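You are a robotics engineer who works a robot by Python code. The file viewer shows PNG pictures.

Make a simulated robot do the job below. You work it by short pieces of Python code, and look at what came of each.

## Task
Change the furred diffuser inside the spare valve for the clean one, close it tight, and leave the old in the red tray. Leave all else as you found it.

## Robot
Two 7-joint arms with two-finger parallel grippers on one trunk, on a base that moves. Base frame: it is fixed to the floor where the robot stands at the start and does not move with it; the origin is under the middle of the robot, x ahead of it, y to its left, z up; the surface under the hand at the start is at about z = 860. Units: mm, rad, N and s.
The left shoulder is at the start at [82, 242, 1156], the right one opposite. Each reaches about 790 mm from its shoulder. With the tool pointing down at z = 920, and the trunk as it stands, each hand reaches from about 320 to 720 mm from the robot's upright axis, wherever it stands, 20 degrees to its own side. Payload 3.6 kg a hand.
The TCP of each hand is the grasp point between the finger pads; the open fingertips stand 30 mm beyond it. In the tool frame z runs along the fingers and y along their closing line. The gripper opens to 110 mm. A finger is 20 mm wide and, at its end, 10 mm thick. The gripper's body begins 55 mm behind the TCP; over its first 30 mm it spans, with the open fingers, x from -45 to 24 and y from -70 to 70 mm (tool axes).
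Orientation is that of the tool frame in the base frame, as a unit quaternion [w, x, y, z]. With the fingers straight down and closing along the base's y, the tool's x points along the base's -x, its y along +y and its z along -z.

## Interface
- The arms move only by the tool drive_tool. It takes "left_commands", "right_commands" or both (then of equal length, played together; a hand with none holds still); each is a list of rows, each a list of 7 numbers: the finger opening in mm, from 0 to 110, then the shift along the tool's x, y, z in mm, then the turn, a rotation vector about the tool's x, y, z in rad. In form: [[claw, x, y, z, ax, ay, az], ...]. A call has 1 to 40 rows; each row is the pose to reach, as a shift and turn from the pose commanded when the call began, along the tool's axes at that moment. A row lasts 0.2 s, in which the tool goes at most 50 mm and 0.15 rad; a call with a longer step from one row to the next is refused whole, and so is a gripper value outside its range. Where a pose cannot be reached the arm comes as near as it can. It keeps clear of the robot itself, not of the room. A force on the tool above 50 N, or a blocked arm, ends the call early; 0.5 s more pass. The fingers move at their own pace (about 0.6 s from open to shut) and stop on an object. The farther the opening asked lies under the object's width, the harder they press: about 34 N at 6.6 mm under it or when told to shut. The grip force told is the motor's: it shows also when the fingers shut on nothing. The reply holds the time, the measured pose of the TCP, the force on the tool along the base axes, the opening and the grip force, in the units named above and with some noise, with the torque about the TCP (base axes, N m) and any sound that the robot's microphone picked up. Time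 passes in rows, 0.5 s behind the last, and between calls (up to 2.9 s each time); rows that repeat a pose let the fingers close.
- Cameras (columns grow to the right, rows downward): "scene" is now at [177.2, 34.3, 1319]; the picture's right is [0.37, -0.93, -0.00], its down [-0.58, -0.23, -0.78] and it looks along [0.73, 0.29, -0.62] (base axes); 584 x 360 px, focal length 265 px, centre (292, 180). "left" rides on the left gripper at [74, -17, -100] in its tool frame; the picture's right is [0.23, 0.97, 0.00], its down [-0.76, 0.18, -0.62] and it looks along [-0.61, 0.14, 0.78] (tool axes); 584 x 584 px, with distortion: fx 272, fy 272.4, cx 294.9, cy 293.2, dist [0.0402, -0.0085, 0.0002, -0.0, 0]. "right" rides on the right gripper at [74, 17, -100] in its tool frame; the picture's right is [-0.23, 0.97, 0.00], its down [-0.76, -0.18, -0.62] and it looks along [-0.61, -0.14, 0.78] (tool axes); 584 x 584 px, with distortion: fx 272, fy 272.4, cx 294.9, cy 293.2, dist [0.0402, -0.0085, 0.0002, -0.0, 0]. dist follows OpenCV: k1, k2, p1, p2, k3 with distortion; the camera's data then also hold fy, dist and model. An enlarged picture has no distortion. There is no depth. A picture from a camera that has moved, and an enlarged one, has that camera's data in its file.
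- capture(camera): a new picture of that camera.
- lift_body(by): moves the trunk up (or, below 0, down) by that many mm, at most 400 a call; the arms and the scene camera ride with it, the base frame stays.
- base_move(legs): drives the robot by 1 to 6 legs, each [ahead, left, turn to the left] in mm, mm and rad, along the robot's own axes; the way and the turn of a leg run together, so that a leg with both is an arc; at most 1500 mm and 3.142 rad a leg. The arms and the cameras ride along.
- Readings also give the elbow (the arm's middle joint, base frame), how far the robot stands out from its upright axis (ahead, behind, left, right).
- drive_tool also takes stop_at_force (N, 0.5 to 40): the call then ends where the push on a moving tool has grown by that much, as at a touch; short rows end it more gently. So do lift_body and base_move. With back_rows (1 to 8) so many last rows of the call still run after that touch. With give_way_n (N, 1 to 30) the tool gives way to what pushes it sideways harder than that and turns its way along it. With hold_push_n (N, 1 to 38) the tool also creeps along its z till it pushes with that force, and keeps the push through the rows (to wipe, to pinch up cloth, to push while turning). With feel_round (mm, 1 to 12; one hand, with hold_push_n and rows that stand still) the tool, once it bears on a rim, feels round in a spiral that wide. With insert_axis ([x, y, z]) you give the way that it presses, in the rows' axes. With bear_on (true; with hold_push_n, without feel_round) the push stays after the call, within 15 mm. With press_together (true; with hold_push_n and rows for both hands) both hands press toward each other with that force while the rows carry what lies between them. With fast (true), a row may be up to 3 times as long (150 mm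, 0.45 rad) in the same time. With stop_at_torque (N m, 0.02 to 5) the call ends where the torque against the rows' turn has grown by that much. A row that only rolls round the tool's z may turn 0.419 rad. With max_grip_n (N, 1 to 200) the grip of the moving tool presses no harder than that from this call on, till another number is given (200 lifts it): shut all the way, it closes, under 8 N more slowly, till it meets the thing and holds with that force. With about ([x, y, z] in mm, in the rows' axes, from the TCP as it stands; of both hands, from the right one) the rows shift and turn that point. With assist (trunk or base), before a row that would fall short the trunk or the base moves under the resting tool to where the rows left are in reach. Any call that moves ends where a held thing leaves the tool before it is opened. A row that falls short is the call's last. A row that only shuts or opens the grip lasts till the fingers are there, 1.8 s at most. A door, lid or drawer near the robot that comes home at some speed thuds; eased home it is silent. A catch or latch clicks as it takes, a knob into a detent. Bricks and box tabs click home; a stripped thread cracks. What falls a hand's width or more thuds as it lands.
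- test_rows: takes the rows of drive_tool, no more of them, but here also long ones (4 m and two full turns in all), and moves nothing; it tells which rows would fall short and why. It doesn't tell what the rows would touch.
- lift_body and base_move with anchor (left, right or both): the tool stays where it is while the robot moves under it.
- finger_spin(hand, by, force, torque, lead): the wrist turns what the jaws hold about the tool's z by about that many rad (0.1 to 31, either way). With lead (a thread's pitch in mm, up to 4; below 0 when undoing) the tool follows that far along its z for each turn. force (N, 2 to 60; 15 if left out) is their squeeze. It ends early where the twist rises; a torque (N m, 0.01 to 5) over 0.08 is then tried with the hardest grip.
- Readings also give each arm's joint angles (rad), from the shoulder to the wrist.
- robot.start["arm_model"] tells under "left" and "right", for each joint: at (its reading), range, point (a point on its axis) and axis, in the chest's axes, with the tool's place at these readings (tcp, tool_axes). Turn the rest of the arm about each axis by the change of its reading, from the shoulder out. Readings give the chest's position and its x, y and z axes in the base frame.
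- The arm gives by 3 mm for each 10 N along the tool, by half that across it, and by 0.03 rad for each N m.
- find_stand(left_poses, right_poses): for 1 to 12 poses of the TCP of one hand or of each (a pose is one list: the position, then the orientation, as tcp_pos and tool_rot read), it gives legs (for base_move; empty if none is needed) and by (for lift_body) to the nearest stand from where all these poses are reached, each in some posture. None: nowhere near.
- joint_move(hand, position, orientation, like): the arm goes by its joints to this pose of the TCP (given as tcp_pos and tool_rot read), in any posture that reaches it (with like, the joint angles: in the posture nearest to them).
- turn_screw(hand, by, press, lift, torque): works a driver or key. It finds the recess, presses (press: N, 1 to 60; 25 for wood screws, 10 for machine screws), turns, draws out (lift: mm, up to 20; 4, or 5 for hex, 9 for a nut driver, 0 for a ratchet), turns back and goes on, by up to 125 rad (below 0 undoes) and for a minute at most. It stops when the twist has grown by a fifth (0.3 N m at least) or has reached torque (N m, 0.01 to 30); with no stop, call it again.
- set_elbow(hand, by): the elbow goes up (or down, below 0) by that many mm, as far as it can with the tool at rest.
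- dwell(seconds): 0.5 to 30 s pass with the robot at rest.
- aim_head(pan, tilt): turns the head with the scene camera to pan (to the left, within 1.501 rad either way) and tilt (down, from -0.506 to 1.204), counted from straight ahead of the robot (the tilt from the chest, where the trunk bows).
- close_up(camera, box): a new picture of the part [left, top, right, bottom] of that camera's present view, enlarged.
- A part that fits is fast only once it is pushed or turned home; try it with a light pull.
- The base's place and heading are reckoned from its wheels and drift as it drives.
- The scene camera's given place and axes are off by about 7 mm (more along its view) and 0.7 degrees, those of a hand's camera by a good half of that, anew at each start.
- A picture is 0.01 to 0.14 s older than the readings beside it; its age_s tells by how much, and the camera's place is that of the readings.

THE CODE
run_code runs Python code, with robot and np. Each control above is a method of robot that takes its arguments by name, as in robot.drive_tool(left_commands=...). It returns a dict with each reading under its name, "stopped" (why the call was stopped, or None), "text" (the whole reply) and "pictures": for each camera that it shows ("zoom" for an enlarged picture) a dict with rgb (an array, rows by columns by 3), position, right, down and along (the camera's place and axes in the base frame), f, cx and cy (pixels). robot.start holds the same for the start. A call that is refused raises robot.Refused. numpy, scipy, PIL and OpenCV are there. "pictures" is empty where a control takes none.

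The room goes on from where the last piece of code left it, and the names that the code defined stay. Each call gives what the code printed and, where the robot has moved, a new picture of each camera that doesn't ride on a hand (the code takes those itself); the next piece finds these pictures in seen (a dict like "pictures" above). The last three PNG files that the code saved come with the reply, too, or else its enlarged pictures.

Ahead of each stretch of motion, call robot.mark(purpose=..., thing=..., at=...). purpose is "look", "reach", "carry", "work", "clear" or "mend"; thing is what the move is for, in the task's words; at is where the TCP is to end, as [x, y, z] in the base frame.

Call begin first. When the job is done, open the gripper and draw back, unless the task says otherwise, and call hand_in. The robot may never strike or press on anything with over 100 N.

Request:
begin()

```text
The code runs in /workdir/runs/start0.
clock: 0.0
left_tcp_pos: [404.4, 280.8, 1152.4]
left_tool_rot: [0.0, -0.001, 1.0, 0.0]
left_contact_force: [-0.5, 0.0, 1.1]
left_torque: [0.02, 0.04, -0.01]
left_finger_gap: 110.0
left_grip_force: 0.0
left_joint angles: [2.438, 1.045, -1.77, 2.002, 2.861, -2.246, 1.784]
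left_elbow: [224.7, 496.8, 1266.6]
right_tcp_pos: [392.7, -123.4, 1111.7]
right_tool_rot: [-0.001, 0.0, 1.0, 0.0]
right_contact_force: [0.7, -0.1, -0.2]
right_torque: [0.01, 0.01, -0.02]
right_finger_gap: 110.2
right_grip_force: 0.0
right_joint angles: [2.292, 0.628, -1.695, 2.047, -1.691, 1.885, -2.358]
right_elbow: [314.7, -403.7, 1292.6]
trunk travel left (down, up): [-272.0, 491.0]
robot x, y, heading: [-1.9, 0.2, -0.002]
stands out: [458.0, 270.0, 567.0, 465.0]
chest position: [63.5, 0.0, 1159.0]
chest axes: [[0.9847, 0.0, -0.1742], [0.0, 1.0, -0.0001], [0.1742, 0.0001, 0.9847]]
head pan, tilt: [0.379, 0.67]
at 0 s; pictures: scene
```

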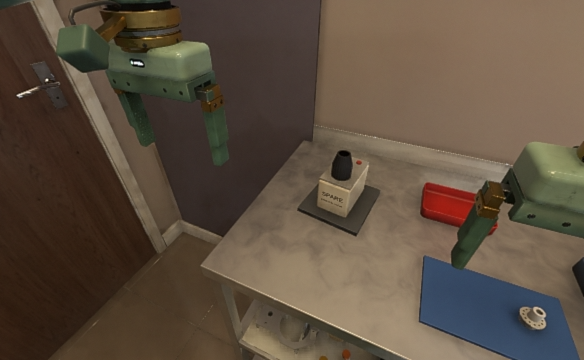

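```python
from PIL import Image
import json
def save(p,name,scale=1):
    im=Image.fromarray(np.asarray(p['rgb']).astype(np.uint8))
    if scale!=1: im=im.resize((int(im.width*scale),int(im.height*scale)),Image.LANCZOS)
    im.save(name)
print(robot.start.keys())
r=robot.close_up(camera='scene',box=[290,135,400,240])
print(r['text'])
z=r['pictures']; print(z.keys())
print({k:v for k,v in z['zoom'].items() if k!='rgb'})
save(z['zoom'],'a.png')
r=robot.capture(camera='left'); save(r['pictures']['left'],'l.png')
print({k:v for k,v in r['pictures']['left'].items() if k!='rgb'})
r=robot.capture(camera='right'); save(r['pictures']['right'],'r.png')
print(robot.start['arm_model'])
```

```text
dict_keys(['stopped', 'text', 'clock', 'left_tcp_pos', 'left_tool_rot', 'left_contact_force', 'left_torque', 'left_finger_gap', 'left_grip_force', 'left_joint angles', 'left_elbow', 'right_tcp_pos', 'right_tool_rot', 'right_contact_force', 'right_torque', 'right_finger_gap', 'right_grip_force', 'right_joint angles', 'right_elbow', 'trunk travel left (down, up)', 'robot x, y, heading', 'stands out', 'chest position', 'chest axes', 'head pan, tilt', 'pictures', 'arm_model'])
3.43 times; it has an f, cx and cy of its own
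dict_keys(['zoom'])
{'position': array([ 177.2,   34.3, 1319. ]), 'right': array([ 3.70e-01, -9.29e-01, -1.00e-04]), 'down': array([-0.5773, -0.2298, -0.7835]), 'along': array([ 0.7279,  0.29  , -0.6214]), 'f': 907.8, 'cx': 110.3, 'cy': 154.3, 'age_s': 0.077}
{'position': array([ 329.7,  262.5, 1253.8]), 'right': array([-0.2282,  0.9736, -0.0014]), 'down': array([0.7621, 0.1797, 0.6219]), 'along': array([ 0.6058,  0.1409, -0.7831]), 'f': 272.0, 'cx': 294.9, 'cy': 293.2, 'fy': 272.4, 'dist': array([ 0.0402, -0.0085,  0.0002, -0.    ,  0.    ]), 'model': 'radial', 'age_s': 0.102}
{'left': {'at': [2.43788, 1.0458, -1.76994, 2.00207, 2.8599, -2.24676, 1.78303], 'range': [[-1.15192, 2.96706], [-0.40143, 2.56563], [-2.56563, 2.56563], [0.03491, 2.51327], [-2.86234, 2.86234], [-2.86234, 2.86234], [-3.00197, 3.00197]], 'point': [[19.4, 173.6, 0.2], [19.4, 241.6, 0.2], [49.7, 322.6, 36.0], [140.9, 497.3, 134.6], [204.0, 439.8, 179.8], [302.0, 281.5, 240.9], [311.6, 281.5, 186.7]], 'axis': [[0.0, -1.0, -0.0001], [-0.7627, -0.0001, 0.6467], [-0.3241, -0.8653, -0.3823], [0.637, 0.0992, -0.7645], [-0.4999, 0.808, -0.3117], [-0.9211, 0.1819, 0.3442], [-0.175, 0.0005, 0.9846]], 'slides': [False, False, False, False, False, False, False], 'tcp': [335.2, 281.4, 53.8], 'tool_axes': [[-0.9846, -0.001, -0.175], [-0.0009, 1.0, -0.0007], [0.175, -0.0005, -0.9846]]}, 'right': {'at': [2.29162, 0.62745, -1.69541, 2.04692, -1.69105, 1.8853, -2.35777], 'range': [[-1.15192, 2.96706], [-0.40143, 2.56563], [-2.56563, 2.56563], [0.03491, 2.51327], [-2.86234, 2.86234], [-2.86234, 2.86234], [-3.00197, 3.00197]], 'point': [[19.4, -173.8, 0.2], [19.4, -241.8, 0.2], [76.3, -296.8, 50.2], [224.2, -401.6, 175.5], [263.7, -315.5, 194.5], [299.6, -122.9, 197.3], [309.1, -122.9, 143.1]], 'axis': [[0.0, -1.0, -0.0001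], [0.6604, 0.0001, -0.7509], [0.6079, -0.5871, 0.5346], [-0.6005, 0.1005, 0.7933], [0.1831, 0.983, 0.0141], [-0.5152, 0.6133, -0.5987], [0.1738, 0.0002, -0.9848]], 'slides': [False, False, False, False, False, False, False], 'tcp': [332.6, -122.9, 10.1], 'tool_axes': [[-0.9848, -0.0001, -0.1738], [-0.0001, 1.0, 0.0002], [0.1738, 0.0002, -0.9848]]}}
at 0 s; pictures: a.png, l.png, r.png
```

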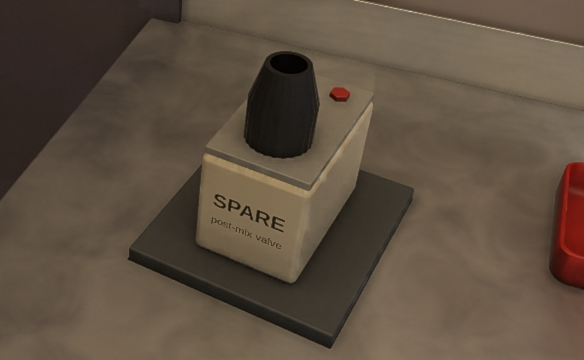

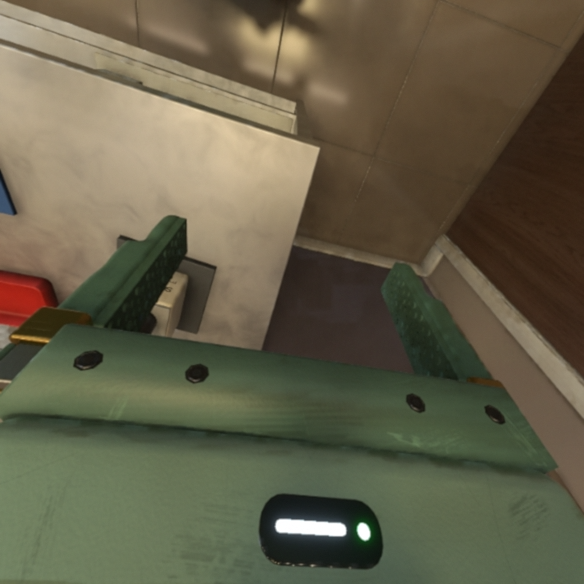

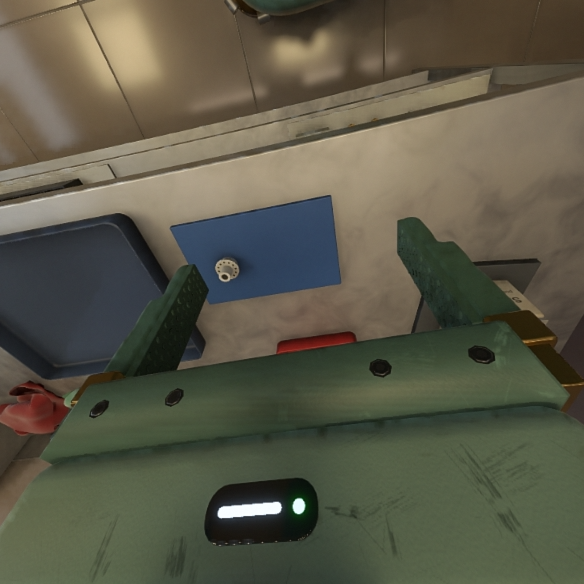

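```python
r=robot.close_up(camera='scene',box=[320,143,380,193]); zv=r['pictures']['zoom']; save(zv,'a.png',2)
r=robot.close_up(camera='scene',box=[505,290,565,340]); zd=r['pictures']['zoom']; save(zd,'b.png',2)
r=robot.close_up(camera='right',box=[180,222,277,319]); zr=r['pictures']['zoom']; save(zr,'c.png',1.5)
for z in (zv,zd,zr): print({k:v for k,v in z.items() if k!='rgb'}, z['rgb'].shape)
```

```text
{'position': array([ 177.2,   34.3, 1319. ]), 'right': array([ 3.70e-01, -9.29e-01, -1.00e-04]), 'down': array([-0.5773, -0.2298, -0.7835]), 'along': array([ 0.7279,  0.29  , -0.6214]), 'f': 1906.4, 'cx': -125.6, 'cy': 266.4, 'age_s': 0.077} (360, 584, 3)
{'position': array([ 177.2,   34.3, 1319. ]), 'right': array([ 3.70e-01, -9.29e-01, -1.00e-04]), 'down': array([-0.5773, -0.2298, -0.7835]), 'along': array([ 0.7279,  0.29  , -0.6214]), 'f': 1906.4, 'cx': -1457.6, 'cy': -792.0, 'age_s': 0.077} (360, 584, 3)
{'position': array([ 320.3, -103.7, 1210.1]), 'right': array([ 0.226 ,  0.9742, -0.0015]), 'down': array([ 0.7627, -0.1759,  0.6224]), 'along': array([ 0.606 , -0.1418, -0.7827]), 'f': 1643.9, 'cx': 690.8, 'cy': 428.3, 'age_s': 0.074} (584, 584, 3)
at 0 s; pictures: a.png, b.png, c.png
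```

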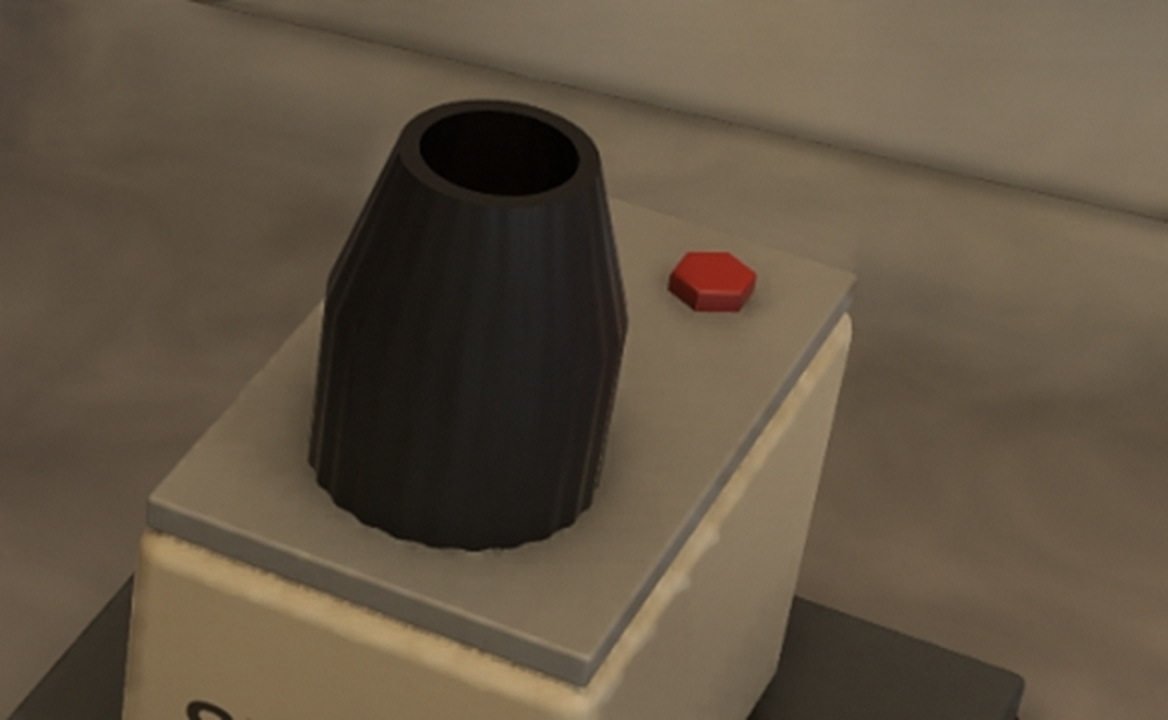

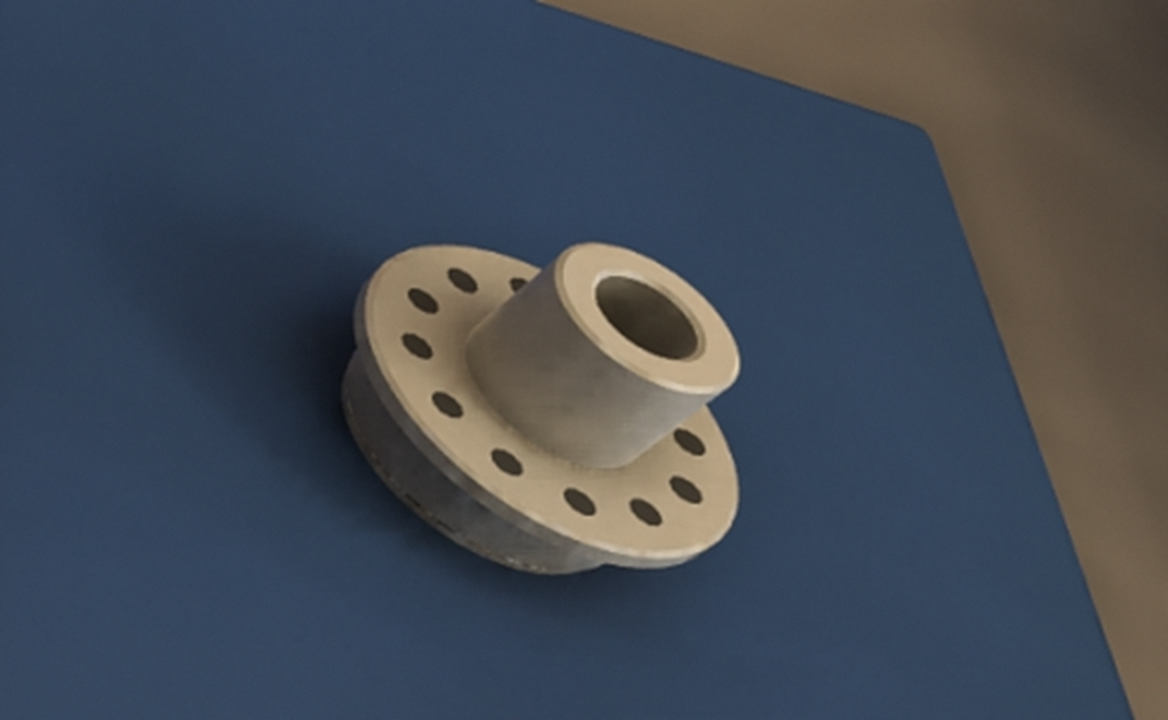

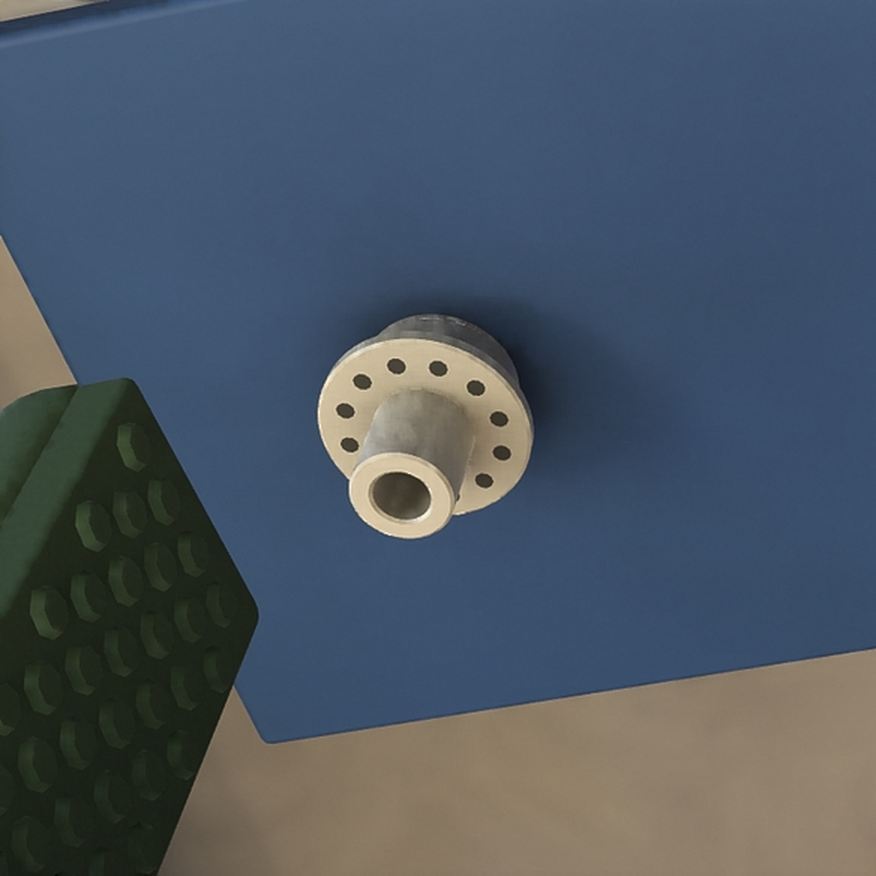

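```python
import cv2
from scipy.spatial.transform import Rotation as Rot
def ray(p,u,v):
    if 'dist' in p and p['dist'] is not None:
        K=np.array([[p['f'],0,p['cx']],[0,p.get('fy',p['f']),p['cy']],[0,0,1.]])
        x,y=cv2.undistortPoints(np.array([[[u,v]]],float),K,np.array(p['dist'],float))[0,0]
    else:
        x,y=(u-p['cx'])/p['f'],(v-p['cy'])/p['f']
    d=x*np.array(p['right'])+y*np.array(p['down'])+np.array(p['along'])
    return np.array(p['position'],float),d/np.linalg.norm(d)
def onz(p,u,v,z):
    o,d=ray(p,u,v); return o+d*(z-o[2])/d[2]
def proj(p,X):
    X=np.atleast_2d(X)-p['position']
    c=np.stack([X@p['right'],X@p['down'],X@p['along']],1)
    x,y=c[:,0]/c[:,2],c[:,1]/c[:,2]
    if 'dist' in p:
        k=p['dist'];r2=x*x+y*y;s=1+k[0]*r2+k[1]*r2*r2
        x,y=x*s,y*s
    return np.stack([x*p['f']+p['cx'],y*p.get('fy',p['f'])+p['cy']],1)
def tri(rays):
    A=np.zeros((3,3));b=np.zeros(3)
    for o,d in rays:
        M=np.eye(3)-np.outer(d,d);A+=M;b+=M@o
    X=np.linalg.solve(A,b)
    return X,[np.linalg.norm(np.cross(X-o,d)) for o,d in rays]
np.set_printoptions(precision=2,suppress=True)
print('diff top',tri([ray(zd,648/2,317/2),ray(zr,401/1.5,495/1.5)]))
print('diff flange',tri([ray(zd,552/2,402/2),ray(zr,425/1.5,426/1.5)]))
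print('mat corner',tri([ray(zd,930/2,128/2),ray(zr,266/1.5,745/1.5)]))
S0=robot.start['pictures']['scene']
R0=robot.capture(camera='right')['pictures']['right']
L0=robot.capture(camera='left')['pictures']['left']
print('mat corners',tri([ray(S0,423,256),ray(R0,341,284)]),tri([ray(S0,419,321),ray(R0,331,195)]))
print('table corner',tri([ray(S0,201,265),ray(L0,320,147)]))
print('plate corner',tri([ray(S0,298,208),ray(L0,216,266),ray(R0,540,260)]))
print('plate corner2',tri([ray(S0,357,232),ray(L0,119,237)]))
for z in (940,960,980,1000,1020): print(z,onz(zv,500/2,152/2,z),onz(zv,458/2,465/2,z))
robot.mark(purpose='look',thing='the table round the red tray',at=list(robot.start['right_tcp_pos']))
r=robot.aim_head(pan=-0.15,tilt=0.67); print(r['text'])
```

```text
diff top (array([ 506.03, -250.12,  900.67]), [np.float64(4.27044746519884), np.float64(4.2704474651989655)])
diff flange (array([ 506.53, -250.83,  880.53]), [np.float64(4.468045145777963), np.float64(4.468045145778006)])
mat corner (array([ 567.34, -307.07,  873.93]), [np.float64(5.005870727796268), np.float64(5.005870727796526)])
mat corners (array([582.91, -92.17, 863.3 ]), [np.float64(3.457339845293972), np.float64(3.457339845293882)]) (array([444.55, -87.68, 858.85]), [np.float64(2.5262022947563394), np.float64(2.5262022947563447)])
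table corner (array([391.18, 309.08, 870.59]), [np.float64(0.6431632399231818), np.float64(0.6431632399232016)])
plate corner (array([604.65, 189.63, 868.79]), [np.float64(3.0573256302743332), np.float64(2.7202640358583263), np.float64(0.8849810055279268)])
plate corner2 (array([582.57,  44.48, 871.2 ]), [np.float64(1.5847539976680465), np.float64(1.584753997668001)])
940 [776.19 124.95 940.  ] [680.67 109.97 940.  ]
960 [744.58 120.17 960.  ] [654.1  105.98 960.  ]
980 [712.98 115.38 980.  ] [627.53 101.98 980.  ]
1000 [ 681.37  110.6  1000.  ] [ 600.96   97.99 1000.  ]
1020 [ 649.76  105.82 1020.  ] [ 574.39   94.   1020.  ]
clock: 1.4
left_tcp_pos: [404.4, 280.8, 1152.4]
left_tool_rot: [0.0, -0.001, 1.0, 0.0]
left_contact_force: [0.1, -0.1, -0.1]
left_torque: [0.03, 0.05, -0.02]
left_finger_gap: 110.0
left_grip_force: 0.0
left_joint angles: [2.438, 1.045, -1.77, 2.002, 2.861, -2.246, 1.784]
left_elbow: [224.7, 496.8, 1266.6]
right_tcp_pos: [392.7, -123.4, 1111.7]
right_tool_rot: [-0.001, 0.0, 1.0, 0.0]
right_contact_force: [1.1, -0.3, 0.4]
right_torque: [0.0, -0.01, -0.01]
right_finger_gap: 110.2
right_grip_force: 0.0
right_joint angles: [2.292, 0.628, -1.695, 2.047, -1.691, 1.885, -2.358]
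right_elbow: [314.7, -403.7, 1292.6]
trunk travel left (down, up): [-272.0, 491.0]
robot x, y, heading: [-1.9, 0.2, -0.002]
stands out: [458.0, 270.0, 567.0, 465.0]
chest position: [63.5, 0.0, 1159.0]
chest axes: [[0.9847, 0.0, -0.1742], [0.0, 1.0, -0.0001], [0.1742, 0.0001, 0.9847]]
head pan, tilt: [-0.152, 0.67]
at 1 s; pictures: scene
```

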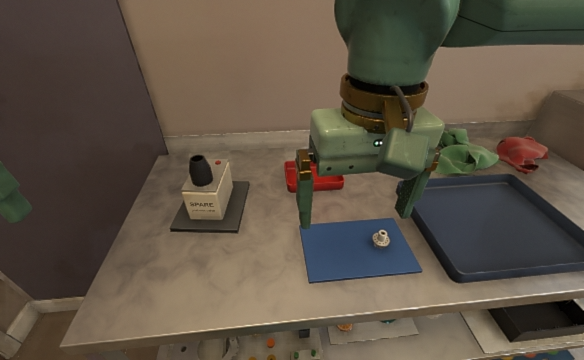

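```python
S1=seen['scene']
print({k:v for k,v in S1.items() if k!='rgb'})
zv1=robot.close_up(camera='scene',box=[160,150,260,236])['pictures']['zoom']; save(zv1,'a.png',2.5)
zt1=robot.close_up(camera='scene',box=[270,145,360,200])['pictures']['zoom']; save(zt1,'b.png',2)
zd1=robot.close_up(camera='scene',box=[350,215,410,265])['pictures']['zoom']; save(zd1,'c.png',2)
```

```text
{'position': array([ 182.7,  -13.9, 1319. ]), 'right': array([-0.15, -0.99,  0.  ]), 'down': array([-0.61,  0.09, -0.78]), 'along': array([ 0.77, -0.12, -0.62]), 'f': 264.8, 'cx': 292.0, 'cy': 180.0, 'age_s': 0.093}
at 1 s; pictures: a.png, b.png, c.png
```

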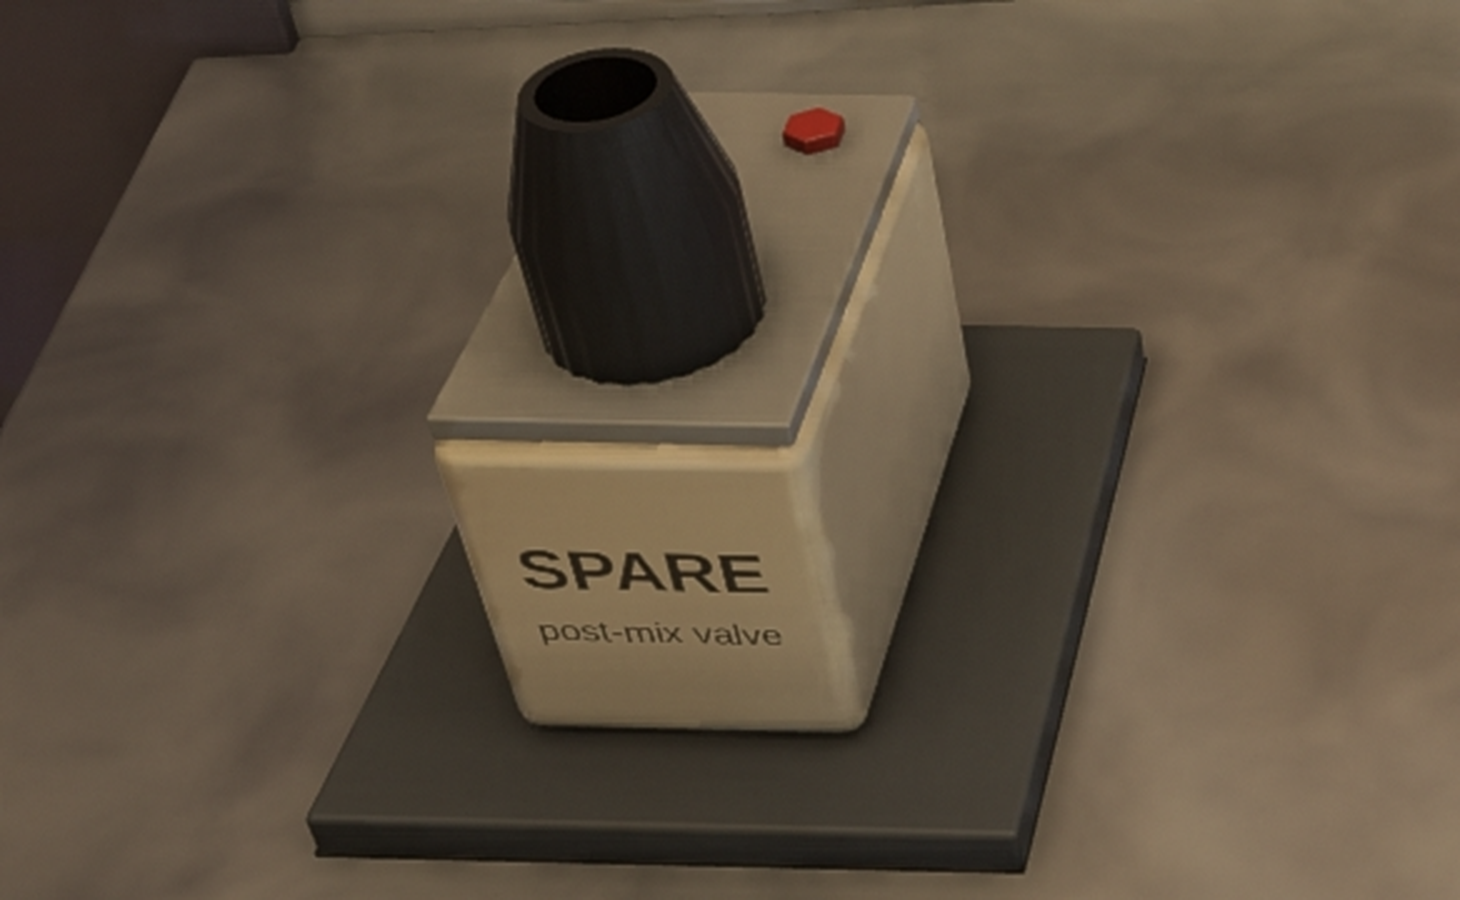

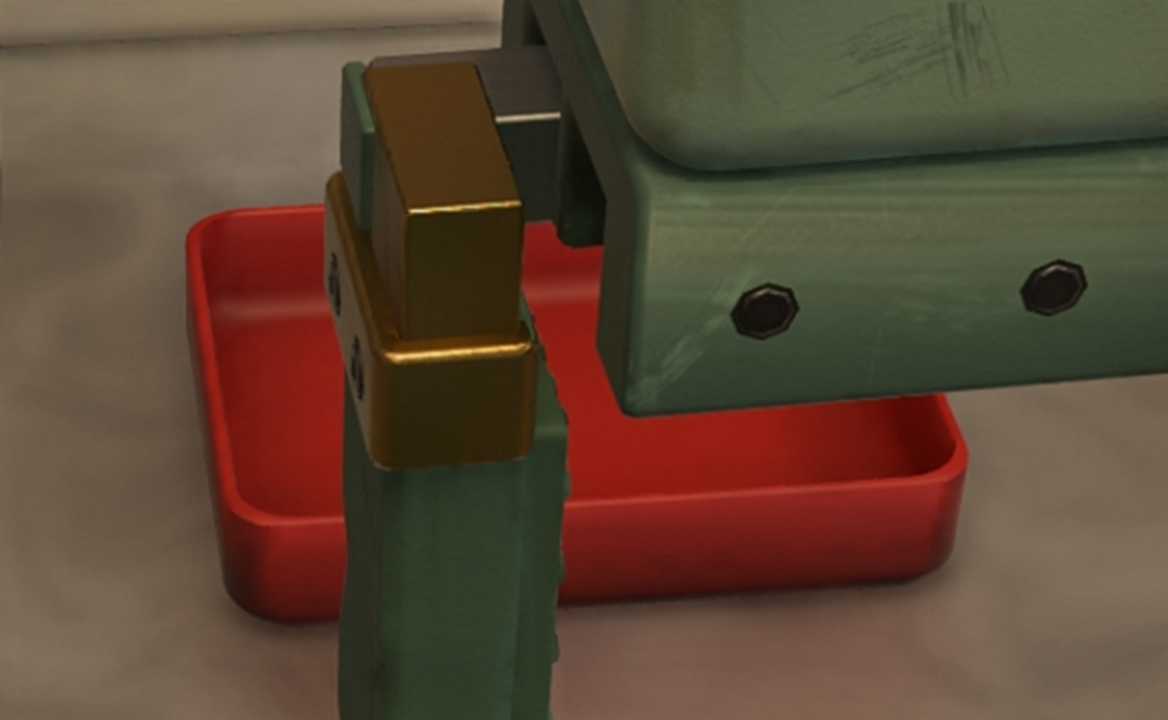

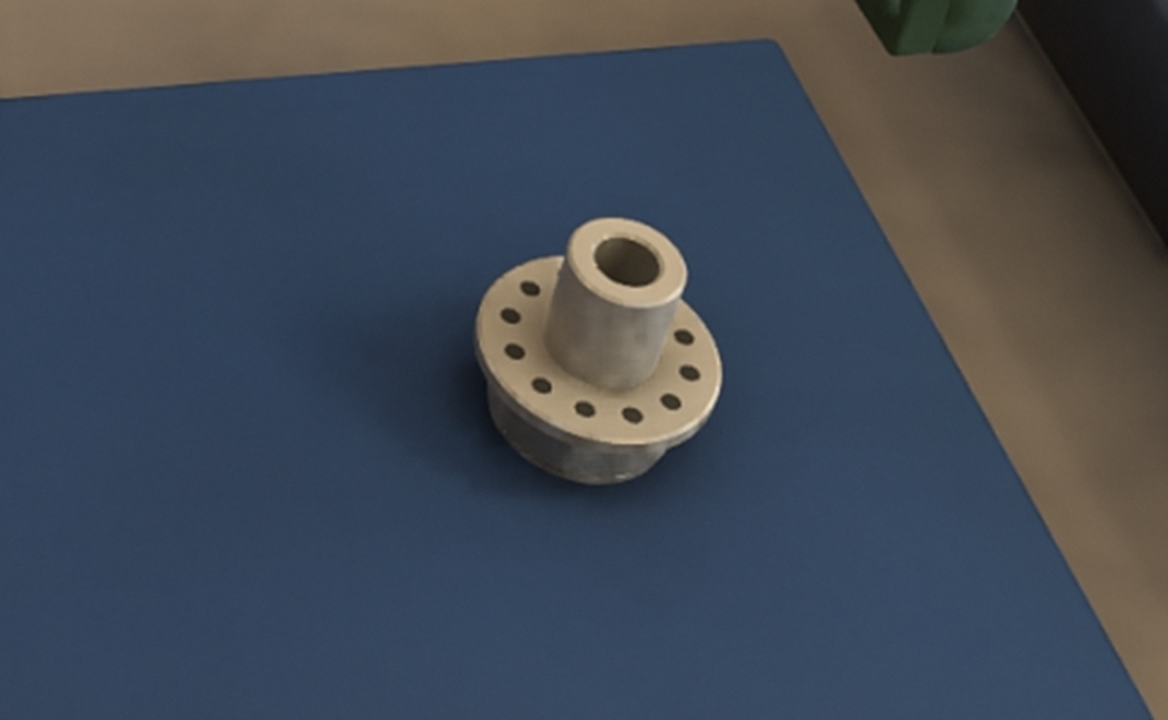

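```python
s=2.5
for nm,(u,v) in dict(FL=(316,855),FR=(1025,873),BR=(1147,359)).items(): print(nm,onz(zv1,u/s,v/s,860))
for nm,(u,v) in dict(FL=(308,820),FR=(1020,835),BR=(1141,330)).items(): print(nm,onz(zv1,u/s,v/s,870))
print('block base',onz(zv1,525/s,727/s,870),onz(zv1,865/s,734/s,870),onz(zv1,972/s,385/s,870))
for z in (950,955,960,965,970):
    a,b,c=onz(zv1,428/s,418/s,z),onz(zv1,790/s,426/s,z),onz(zv1,915/s,97/s,z)
    print(z,a,b,c,np.linalg.norm(a-b),np.linalg.norm(c-b),'noz base',onz(zv1,655/s,312/s,z),onz(zv,458/2,465/2,z))
print('top',tri([ray(zv1,595/s,89/s),ray(zv,500/2,152/2)]))
for z in (1010,1015,1020,1025,1030): print(z,onz(zv1,595/s,89/s,z),onz(zv,500/2,152/2,z))
print('corner',tri([ray(zv1,790/s,426/s),ray(zv,588/2,660/2)]))
d=np.dot(np.array([650,106,980])-zv['position'],zv['along']);print('dia',(620-316)/2/zv['f']*d, (601-400)/2/zv['f']*(d-25))
print('tray',onz(zt1,230/2,615/2,860),onz(zt1,950/2,577/2,860),[onz(zt1,u/2,v/2,890) for u,v in ((222,525),(970,478),(185,212))])
print('diff', tri([ray(zd1,627/2,262/2),ray(zr,401/1.5,495/1.5)]))
q=[0,0,1,0]
print(robot.find_stand(left_poses=[[650,106,985]+q,[650,106,1080]+q],right_poses=[[650,106,990]+q,[650,106,1050]+q,[720,-150,900]+q,[505,-250,895]+q]))
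```

```text
FL [611.73 195.83 860.  ]
FR [583.86  45.89 860.  ]
BR [753.47  15.51 860.  ]
FL [612.63 194.89 870.  ]
FR [585.68  45.69 870.  ]
BR [753.19  16.08 870.  ]
block base [633.3  153.34 870.  ] [619.93  79.46 870.  ] [737.26  58.85 870.  ]
950 [644.56 155.68 950.  ] [630.83  82.29 950.  ] [748.83  61.56 950.  ] 74.66656615752522 119.81111647835259 noz base [673.48 113.61 950.  ] [667.38 107.97 950.  ]
955 [638.3  153.39 955.  ] [624.75  80.99 955.  ] [741.16  60.54 955.  ] 73.65482406866988 118.18765961550228 noz base [666.83 111.89 955.  ] [660.74 106.97 955.  ]
960 [632.04 151.09 960.  ] [618.68  79.68 960.  ] [733.49  59.51 960.  ] 72.64308197981451 116.56420275265197 noz base [660.18 110.16 960.  ] [654.1  105.98 960.  ]
965 [625.78 148.79 965.  ] [612.61  78.38 965.  ] [725.82  58.49 965.  ] 71.6313398909592 114.94074588980176 noz base [653.53 108.43 965.  ] [647.46 104.98 965.  ]
970 [619.52 146.49 970.  ] [606.54  77.08 970.  ] [718.14  57.47 970.  ] 70.61959780210383 113.31728902695133 noz base [646.88 106.7  970.  ] [640.81 103.98 970.  ]
top (array([ 632.13,  103.08, 1032.39]), [np.float64(1.0409068207089038), np.float64(1.0409068207087167)])
1010 [ 669.32  112.63 1010.  ] [ 665.56  108.21 1010.  ]
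1015 [ 661.45  110.58 1015.  ] [ 657.66  107.01 1015.  ]
1020 [ 653.58  108.53 1020.  ] [ 649.76  105.82 1020.  ]
1025 [ 645.7   106.49 1025.  ] [ 641.85  104.62 1025.  ]
1030 [ 637.83  104.44 1030.  ] [ 633.95  103.43 1030.  ]
corner (array([601.09,  76.03, 973.02]), [np.float64(1.1253644100238096), np.float64(1.1253644100239961)])
dia 45.893309609735624 29.02600260176248
tray [705.54 -82.34 860.  ] [ 694.98 -230.55  860.  ] [array([698.19, -80.03, 890.  ]), array([ 690.28, -229.48,  890.  ]), array([806.94, -86.77, 890.  ])]
diff (array([ 521.63, -259.63,  879.85]), [np.float64(2.1548897225091386), np.float64(2.1548897225091728)])
{'stopped': None, 'text': 'legs: [[75.0, 75.0, 0.0]]\nby: -100.0', 'legs': [[75.0, 75.0, 0.0]], 'by': -100.0, 'pictures': {}}
at 1 s; pictures: scene
```

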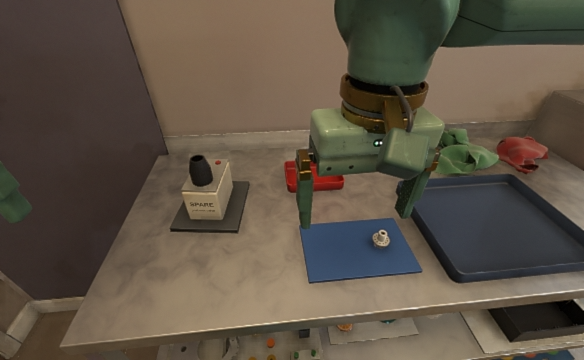

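```python
print('table edge',onz(S1,62,346,860),onz(S1,300,321,860),onz(S1,583,291,860))
print('table edge R',onz(R0,0,205,860),onz(R0,300,141,860),onz(R0,583,73,860))
for z in (0,100,200,300): print(z,'base front',onz(R0,280,15,z))
print('shelf edge',[onz(R0,300,103,z) for z in (100,200,300,400)])
for tr in ([745,-150,895],[730,-140,895]):
    print(robot.find_stand(left_poses=[[655,107,995]+q,[655,107,1080]+q],right_poses=[[655,107,990]+q,[655,107,1060]+q,tr+q,[520,-258,895]+q])['text'])
a=robot.close_up(camera='right',box=[150,0,450,160])['pictures']['zoom']; save(a,'a.png',1.5)
a=robot.close_up(camera='scene',box=[0,240,300,360])['pictures']['zoom']; save(a,'b.png',2)
a=robot.close_up(camera='left',box=[0,0,400,260])['pictures']['zoom']; save(a,'c.png',1.5)
```

```text
table edge [397.41 315.72 860.  ] [378.41 -57.33 860.  ] [ 352.42 -577.1   860.  ]
table edge R [ 367.24 -500.69  860.  ] [ 378.95 -111.95  860.  ] [387.73 168.28 860.  ]
0 base front [ 180.45 -120.37    0.  ]
100 base front [ 192.01 -118.99  100.  ]
200 base front [ 203.57 -117.62  200.  ]
300 base front [ 215.12 -116.24  300.  ]
shelf edge [array([ 399.51, -106.48,  100.  ]), array([ 392.38, -106.23,  200.  ]), array([ 385.24, -105.98,  300.  ]), array([ 378.1 , -105.73,  400.  ])]
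legs: [[75.0, 75.0, 0.0]]
by: -100.0
legs: [[75.0, 75.0, 0.0]]
by: -100.0
at 1 s; pictures: scene, a.png, b.png, c.png
```

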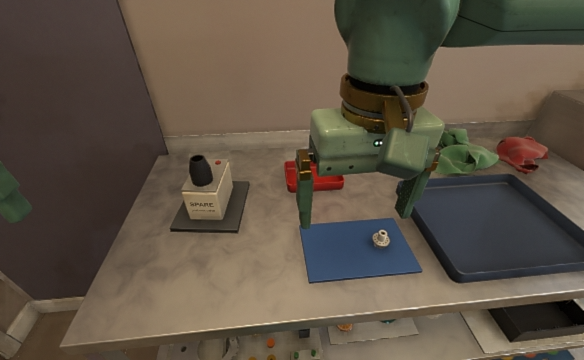

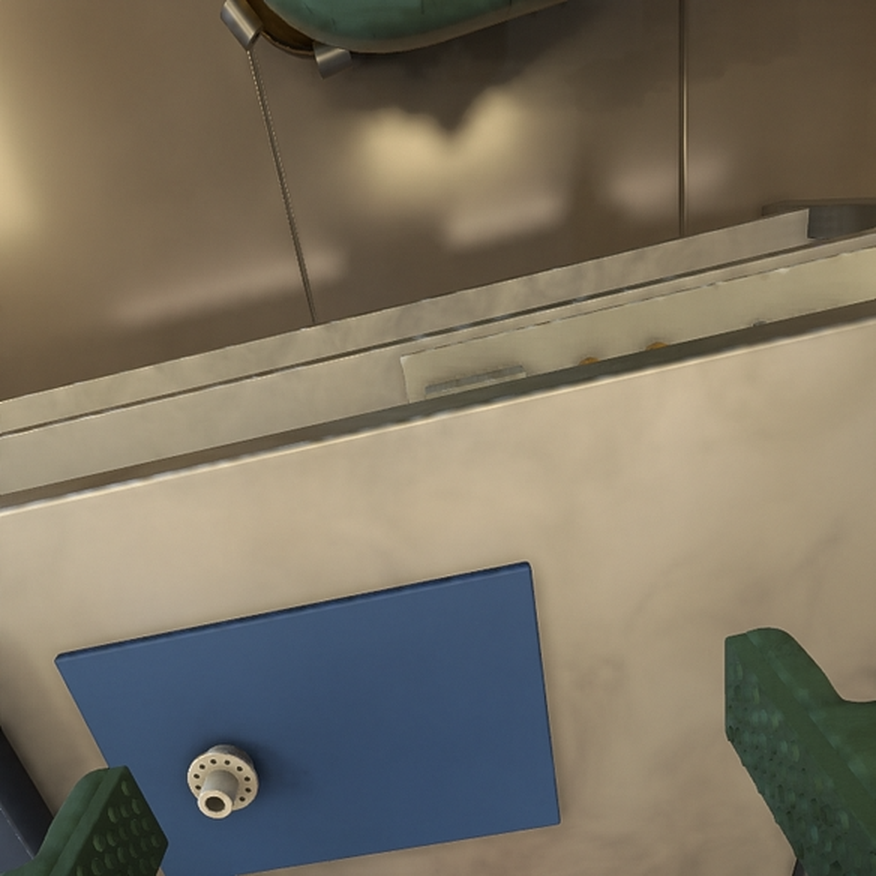

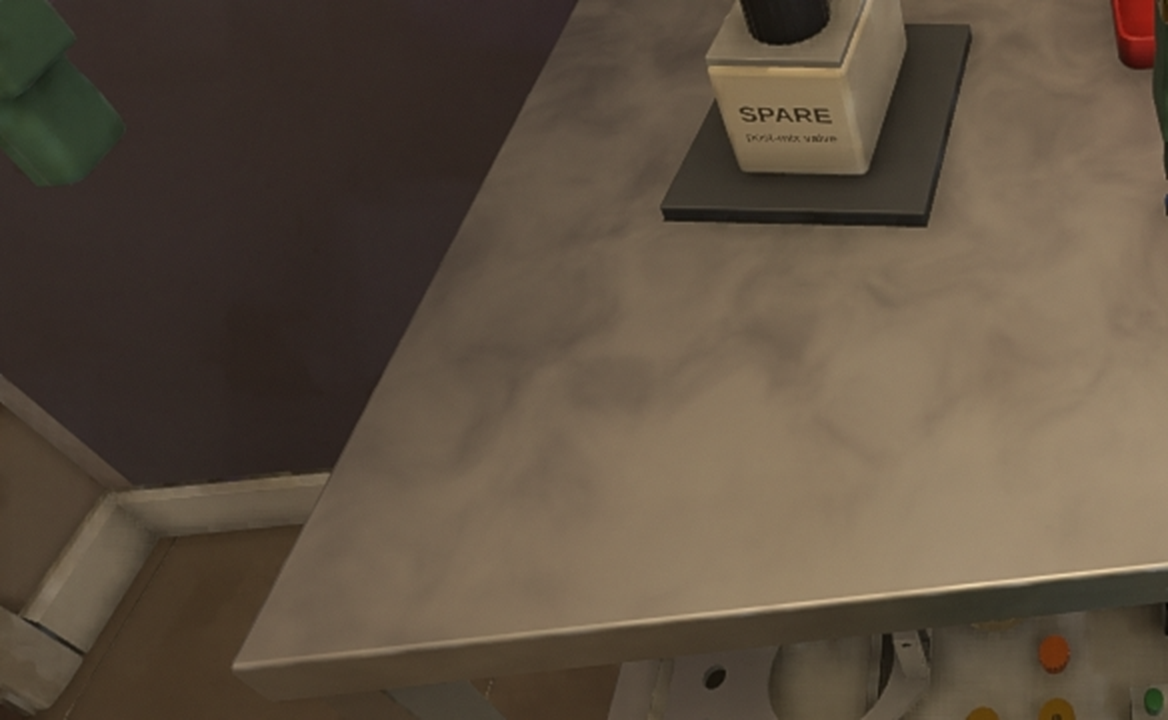

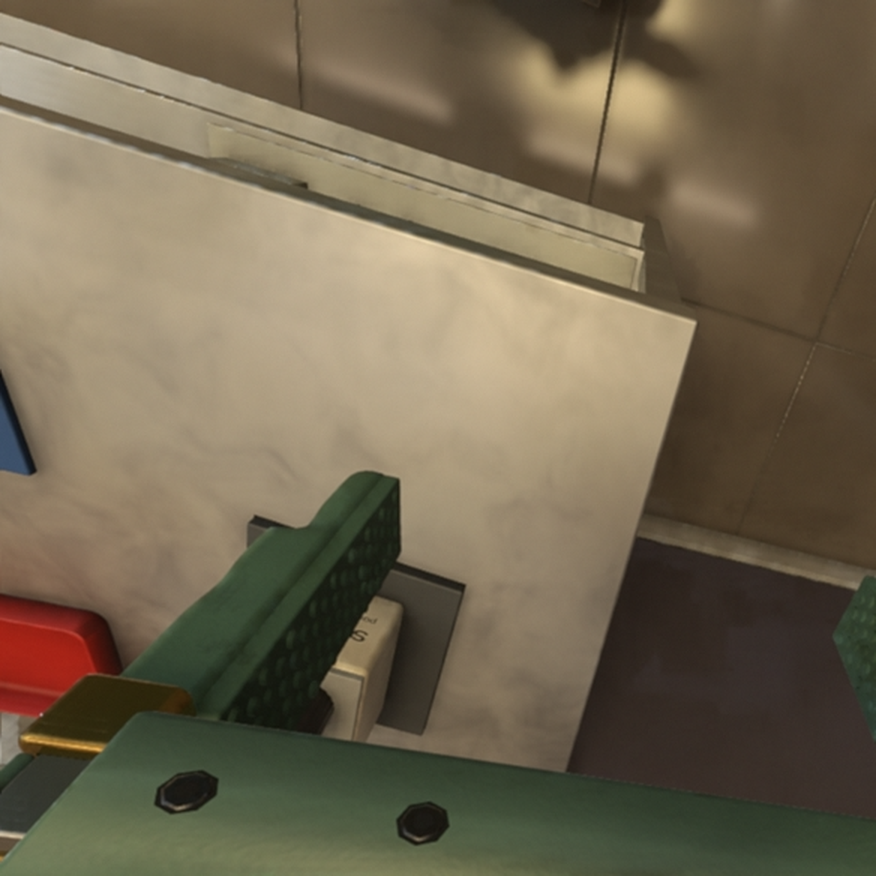

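```python
print('left wall foot',onz(S0,186,233,0),onz(S0,165,250,0),onz(S0,100,305,0))
AM=robot.start['arm_model']
def fk(hand,qj,pts=False):
    m=AM[hand];R=np.eye(3);t=np.zeros(3);P=[]
    for i in range(7):
        a=np.array(m['axis'][i]);p=np.array(m['point'][i]);P.append(R@p+t)
        Ri=Rot.from_rotvec(a/np.linalg.norm(a)*(qj[i]-m['at'][i])).as_matrix()
        t=R@(p-Ri@p)+t;R=R@Ri
    T=R@np.array(m['tcp'])+t;A=R@np.array(m['tool_axes']).T
    return (T,A,P) if pts else (T,A)
from scipy.optimize import least_squares
CA=np.array(robot.start['chest axes']).T; CP=np.array(robot.start['chest position'])
def Rdown(yaw): return Rot.from_euler('z',yaw).as_matrix()@np.diag([-1.,1,-1])
def ik(hand,pos,R,q0,cp,ca=CA):
    p=ca.T@(np.array(pos)-cp);Rc=ca.T@R;rg=np.array(AM[hand]['range'])
    def f(x):
        T,A=fk(hand,x);return np.r_[T-p,300*Rot.from_matrix(A@Rc.T).as_rotvec(),1.0*(x-q0)]
    s=least_squares(f,np.clip(q0,rg[:,0]+1e-3,rg[:,1]-1e-3),bounds=(rg[:,0],rg[:,1]))
    return s.x,np.linalg.norm(s.fun[:6])
def follow(hand,wps,cp):
    qj=np.array(AM[hand]['at']);T,A=fk(hand,qj);p=cp+CA@T;y=0
    for w,yw in wps:
        for k in range(1,9):
            qj,e=ik(hand,p+(np.array(w)-p)*k/8,Rdown(y+(yw-y)*k/8),qj,cp)
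        p=np.array(w,float);y=yw;print(hand,w,yw,qj,round(e,2),cp+CA@fk(hand,qj,True)[2][3])
cp=CP+[90,70,0]
follow('left',[([655,107,1080],-0.8),([655,107,995],-0.8),([655,107,995],0.8),([600,270,1080],0.8)],cp)
follow('right',[([655,107,1060],0.4),([655,107,1000],0.4),([740,-155,910],0.0),([520,-258,905],0.0),([655,107,1000],0.4)],cp)
```

```text
left wall foot [ 964.08 1078.22    0.  ] [ 810.59 1108.65    0.  ] [ 426.19 1172.23    0.  ]
left [655, 107, 1080] -0.8 [ 1.93  0.15 -1.49  1.14  2.45 -2.17  0.97] 0.0 [ 479.58  330.83 1215.97]
left [655, 107, 995] -0.8 [ 1.76  0.18 -1.49  1.22  2.23 -2.03  0.92] 0.0 [ 484.67  339.93 1162.14]
left [655, 107, 995] 0.8 [ 1.95  0.17 -1.81  1.22  2.37 -1.75  2.35] 0.0 [ 479.96  336.03 1212.02]
left [600, 270, 1080] 0.8 [ 2.19  0.69 -1.83  1.68  2.53 -1.91  2.36] 0.0 [ 409.53  487.84 1260.82]
right [655, 107, 1060] 0.4 [ 2.15 -0.05 -1.94  1.08 -1.57  1.69 -3.  ] 20.87 [ 462.61 -129.76 1267.01]
right [655, 107, 1000] 0.4 [ 2.04 -0.08 -1.99  1.04 -1.57  1.61 -3.  ] 8.82 [ 471.55 -121.27 1235.27]
right [740, -155, 910] 0.0 [ 1.9   0.37 -2.16  1.   -1.57  1.41 -3.  ] 16.2 [ 471.16 -262.05 1186.62]
right [520, -258, 905] 0.0 [ 2.24  1.08 -2.39  2.05 -1.91  1.34 -2.66] 0.0 [ 327.32 -437.9  1214.78]
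right [655, 107, 1000] 0.4 [ 2.04 -0.08 -1.99  1.04 -1.57  1.61 -3.  ] 8.82 [ 471.55 -121.28 1235.27]
at 1 s; pictures: none, as the robot has not moved
```

```python
cp=CP+[90,80,0]
for y in (-0.2,-0.4):
    follow('right',[([655,107,1060],y),([655,107,1000],y),([740,-155,910],y-0.2),([520,-258,905],y),([655,107,1000],y)],cp)
```

```text
right [655, 107, 1060] -0.2 [ 2.07 -0.06 -1.83  0.95 -1.75  1.87 -2.57] 0.0 [ 468.85 -114.7  1246.66]
right [655, 107, 1000] -0.2 [ 1.96 -0.04 -1.84  1.01 -1.78  1.75 -2.48] 0.0 [ 477.85 -120.73 1213.87]
right [740, -155, 910] -0.4 [ 1.79  0.38 -1.93  0.86 -1.79  1.6  -2.77] 0.0 [ 473.09 -250.85 1158.34]
right [520, -258, 905] -0.2 [ 1.98  1.19 -2.06  2.03 -2.06  1.54 -2.56] 0.0 [ 311.43 -442.11 1175.18]
right [655, 107, 1000] -0.2 [ 1.94 -0.04 -1.81  1.01 -1.82  1.77 -2.48] 0.0 [ 478.66 -121.71 1210.19]
right [655, 107, 1060] -0.4 [ 2.06 -0.06 -1.82  0.95 -1.75  1.87 -2.37] 0.0 [ 469.14 -114.91 1245.84]
right [655, 107, 1000] -0.4 [ 1.95 -0.04 -1.83  1.01 -1.79  1.76 -2.28] 0.0 [ 478.06 -120.98 1212.94]
right [740, -155, 910] -0.6000000000000001 [ 1.78  0.38 -1.92  0.86 -1.8   1.61 -2.57] 0.0 [ 473.02 -251.1  1157.59]
right [520, -258, 905] -0.4 [ 1.97  1.19 -2.05  2.03 -2.07  1.54 -2.37] 0.0 [ 311.18 -442.31 1174.05]
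right [655, 107, 1000] -0.4 [ 1.94 -0.04 -1.8   1.01 -1.83  1.78 -2.28] 0.0 [ 478.84 -121.92 1209.31]
at 1 s; pictures: none, as the robot has not moved
```

```python
robot.mark(purpose='reach',thing='spare valve',at=[494,361,1152])
r=robot.base_move(legs=[[90,80,0]]); print(r['text'])
last=r
```

```text
clock: 3.4
left_tcp_pos: [495.4, 362.9, 1152.7]
left_tool_rot: [0.0, 0.0, 1.0, -0.001]
left_contact_force: [0.3, 0.2, -0.2]
left_torque: [0.01, 0.0, 0.0]
left_finger_gap: 110.0
left_grip_force: 0.1
left_joint angles: [2.438, 1.047, -1.77, 2.002, 2.861, -2.248, 1.782]
left_elbow: [317.0, 577.1, 1264.4]
right_tcp_pos: [483.3, -42.1, 1110.8]
right_tool_rot: [-0.001, 0.001, 1.0, 0.0]
right_contact_force: [-0.6, 0.5, -0.2]
right_torque: [0.02, -0.01, 0.02]
right_finger_gap: 110.2
right_grip_force: 0.1
right_joint angles: [2.292, 0.627, -1.695, 2.046, -1.691, 1.885, -2.358]
right_elbow: [402.9, -323.5, 1291.3]
trunk travel left (down, up): [-272.0, 491.0]
robot x, y, heading: [91.3, 80.9, -0.004]
stands out: [458.0, 325.0, 567.0, 464.0]
chest position: [154.4, 82.5, 1157.7]
chest axes: [[0.9846, -0.0026, -0.1746], [0.0026, 1.0, -0.0004], [0.1746, -0.0001, 0.9846]]
head pan, tilt: [-0.152, 0.67]
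at 3 s; pictures: scene
```

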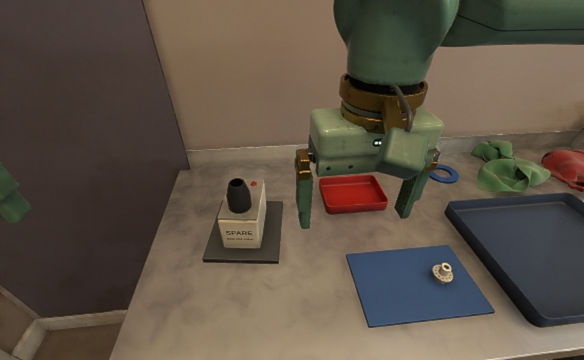

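```python
S2=seen['scene']
zv2=robot.close_up(camera='scene',box=[205,170,275,230])['pictures']['zoom']; save(zv2,'a.png',2.5)
zt2=robot.close_up(camera='scene',box=[305,165,400,222])['pictures']['zoom']; save(zt2,'b.png',2)
R2=robot.capture(camera='right')['pictures']['right']; save(R2,'c.png',1.5)
```

```text
at 3 s; pictures: a.png, b.png, c.png
```

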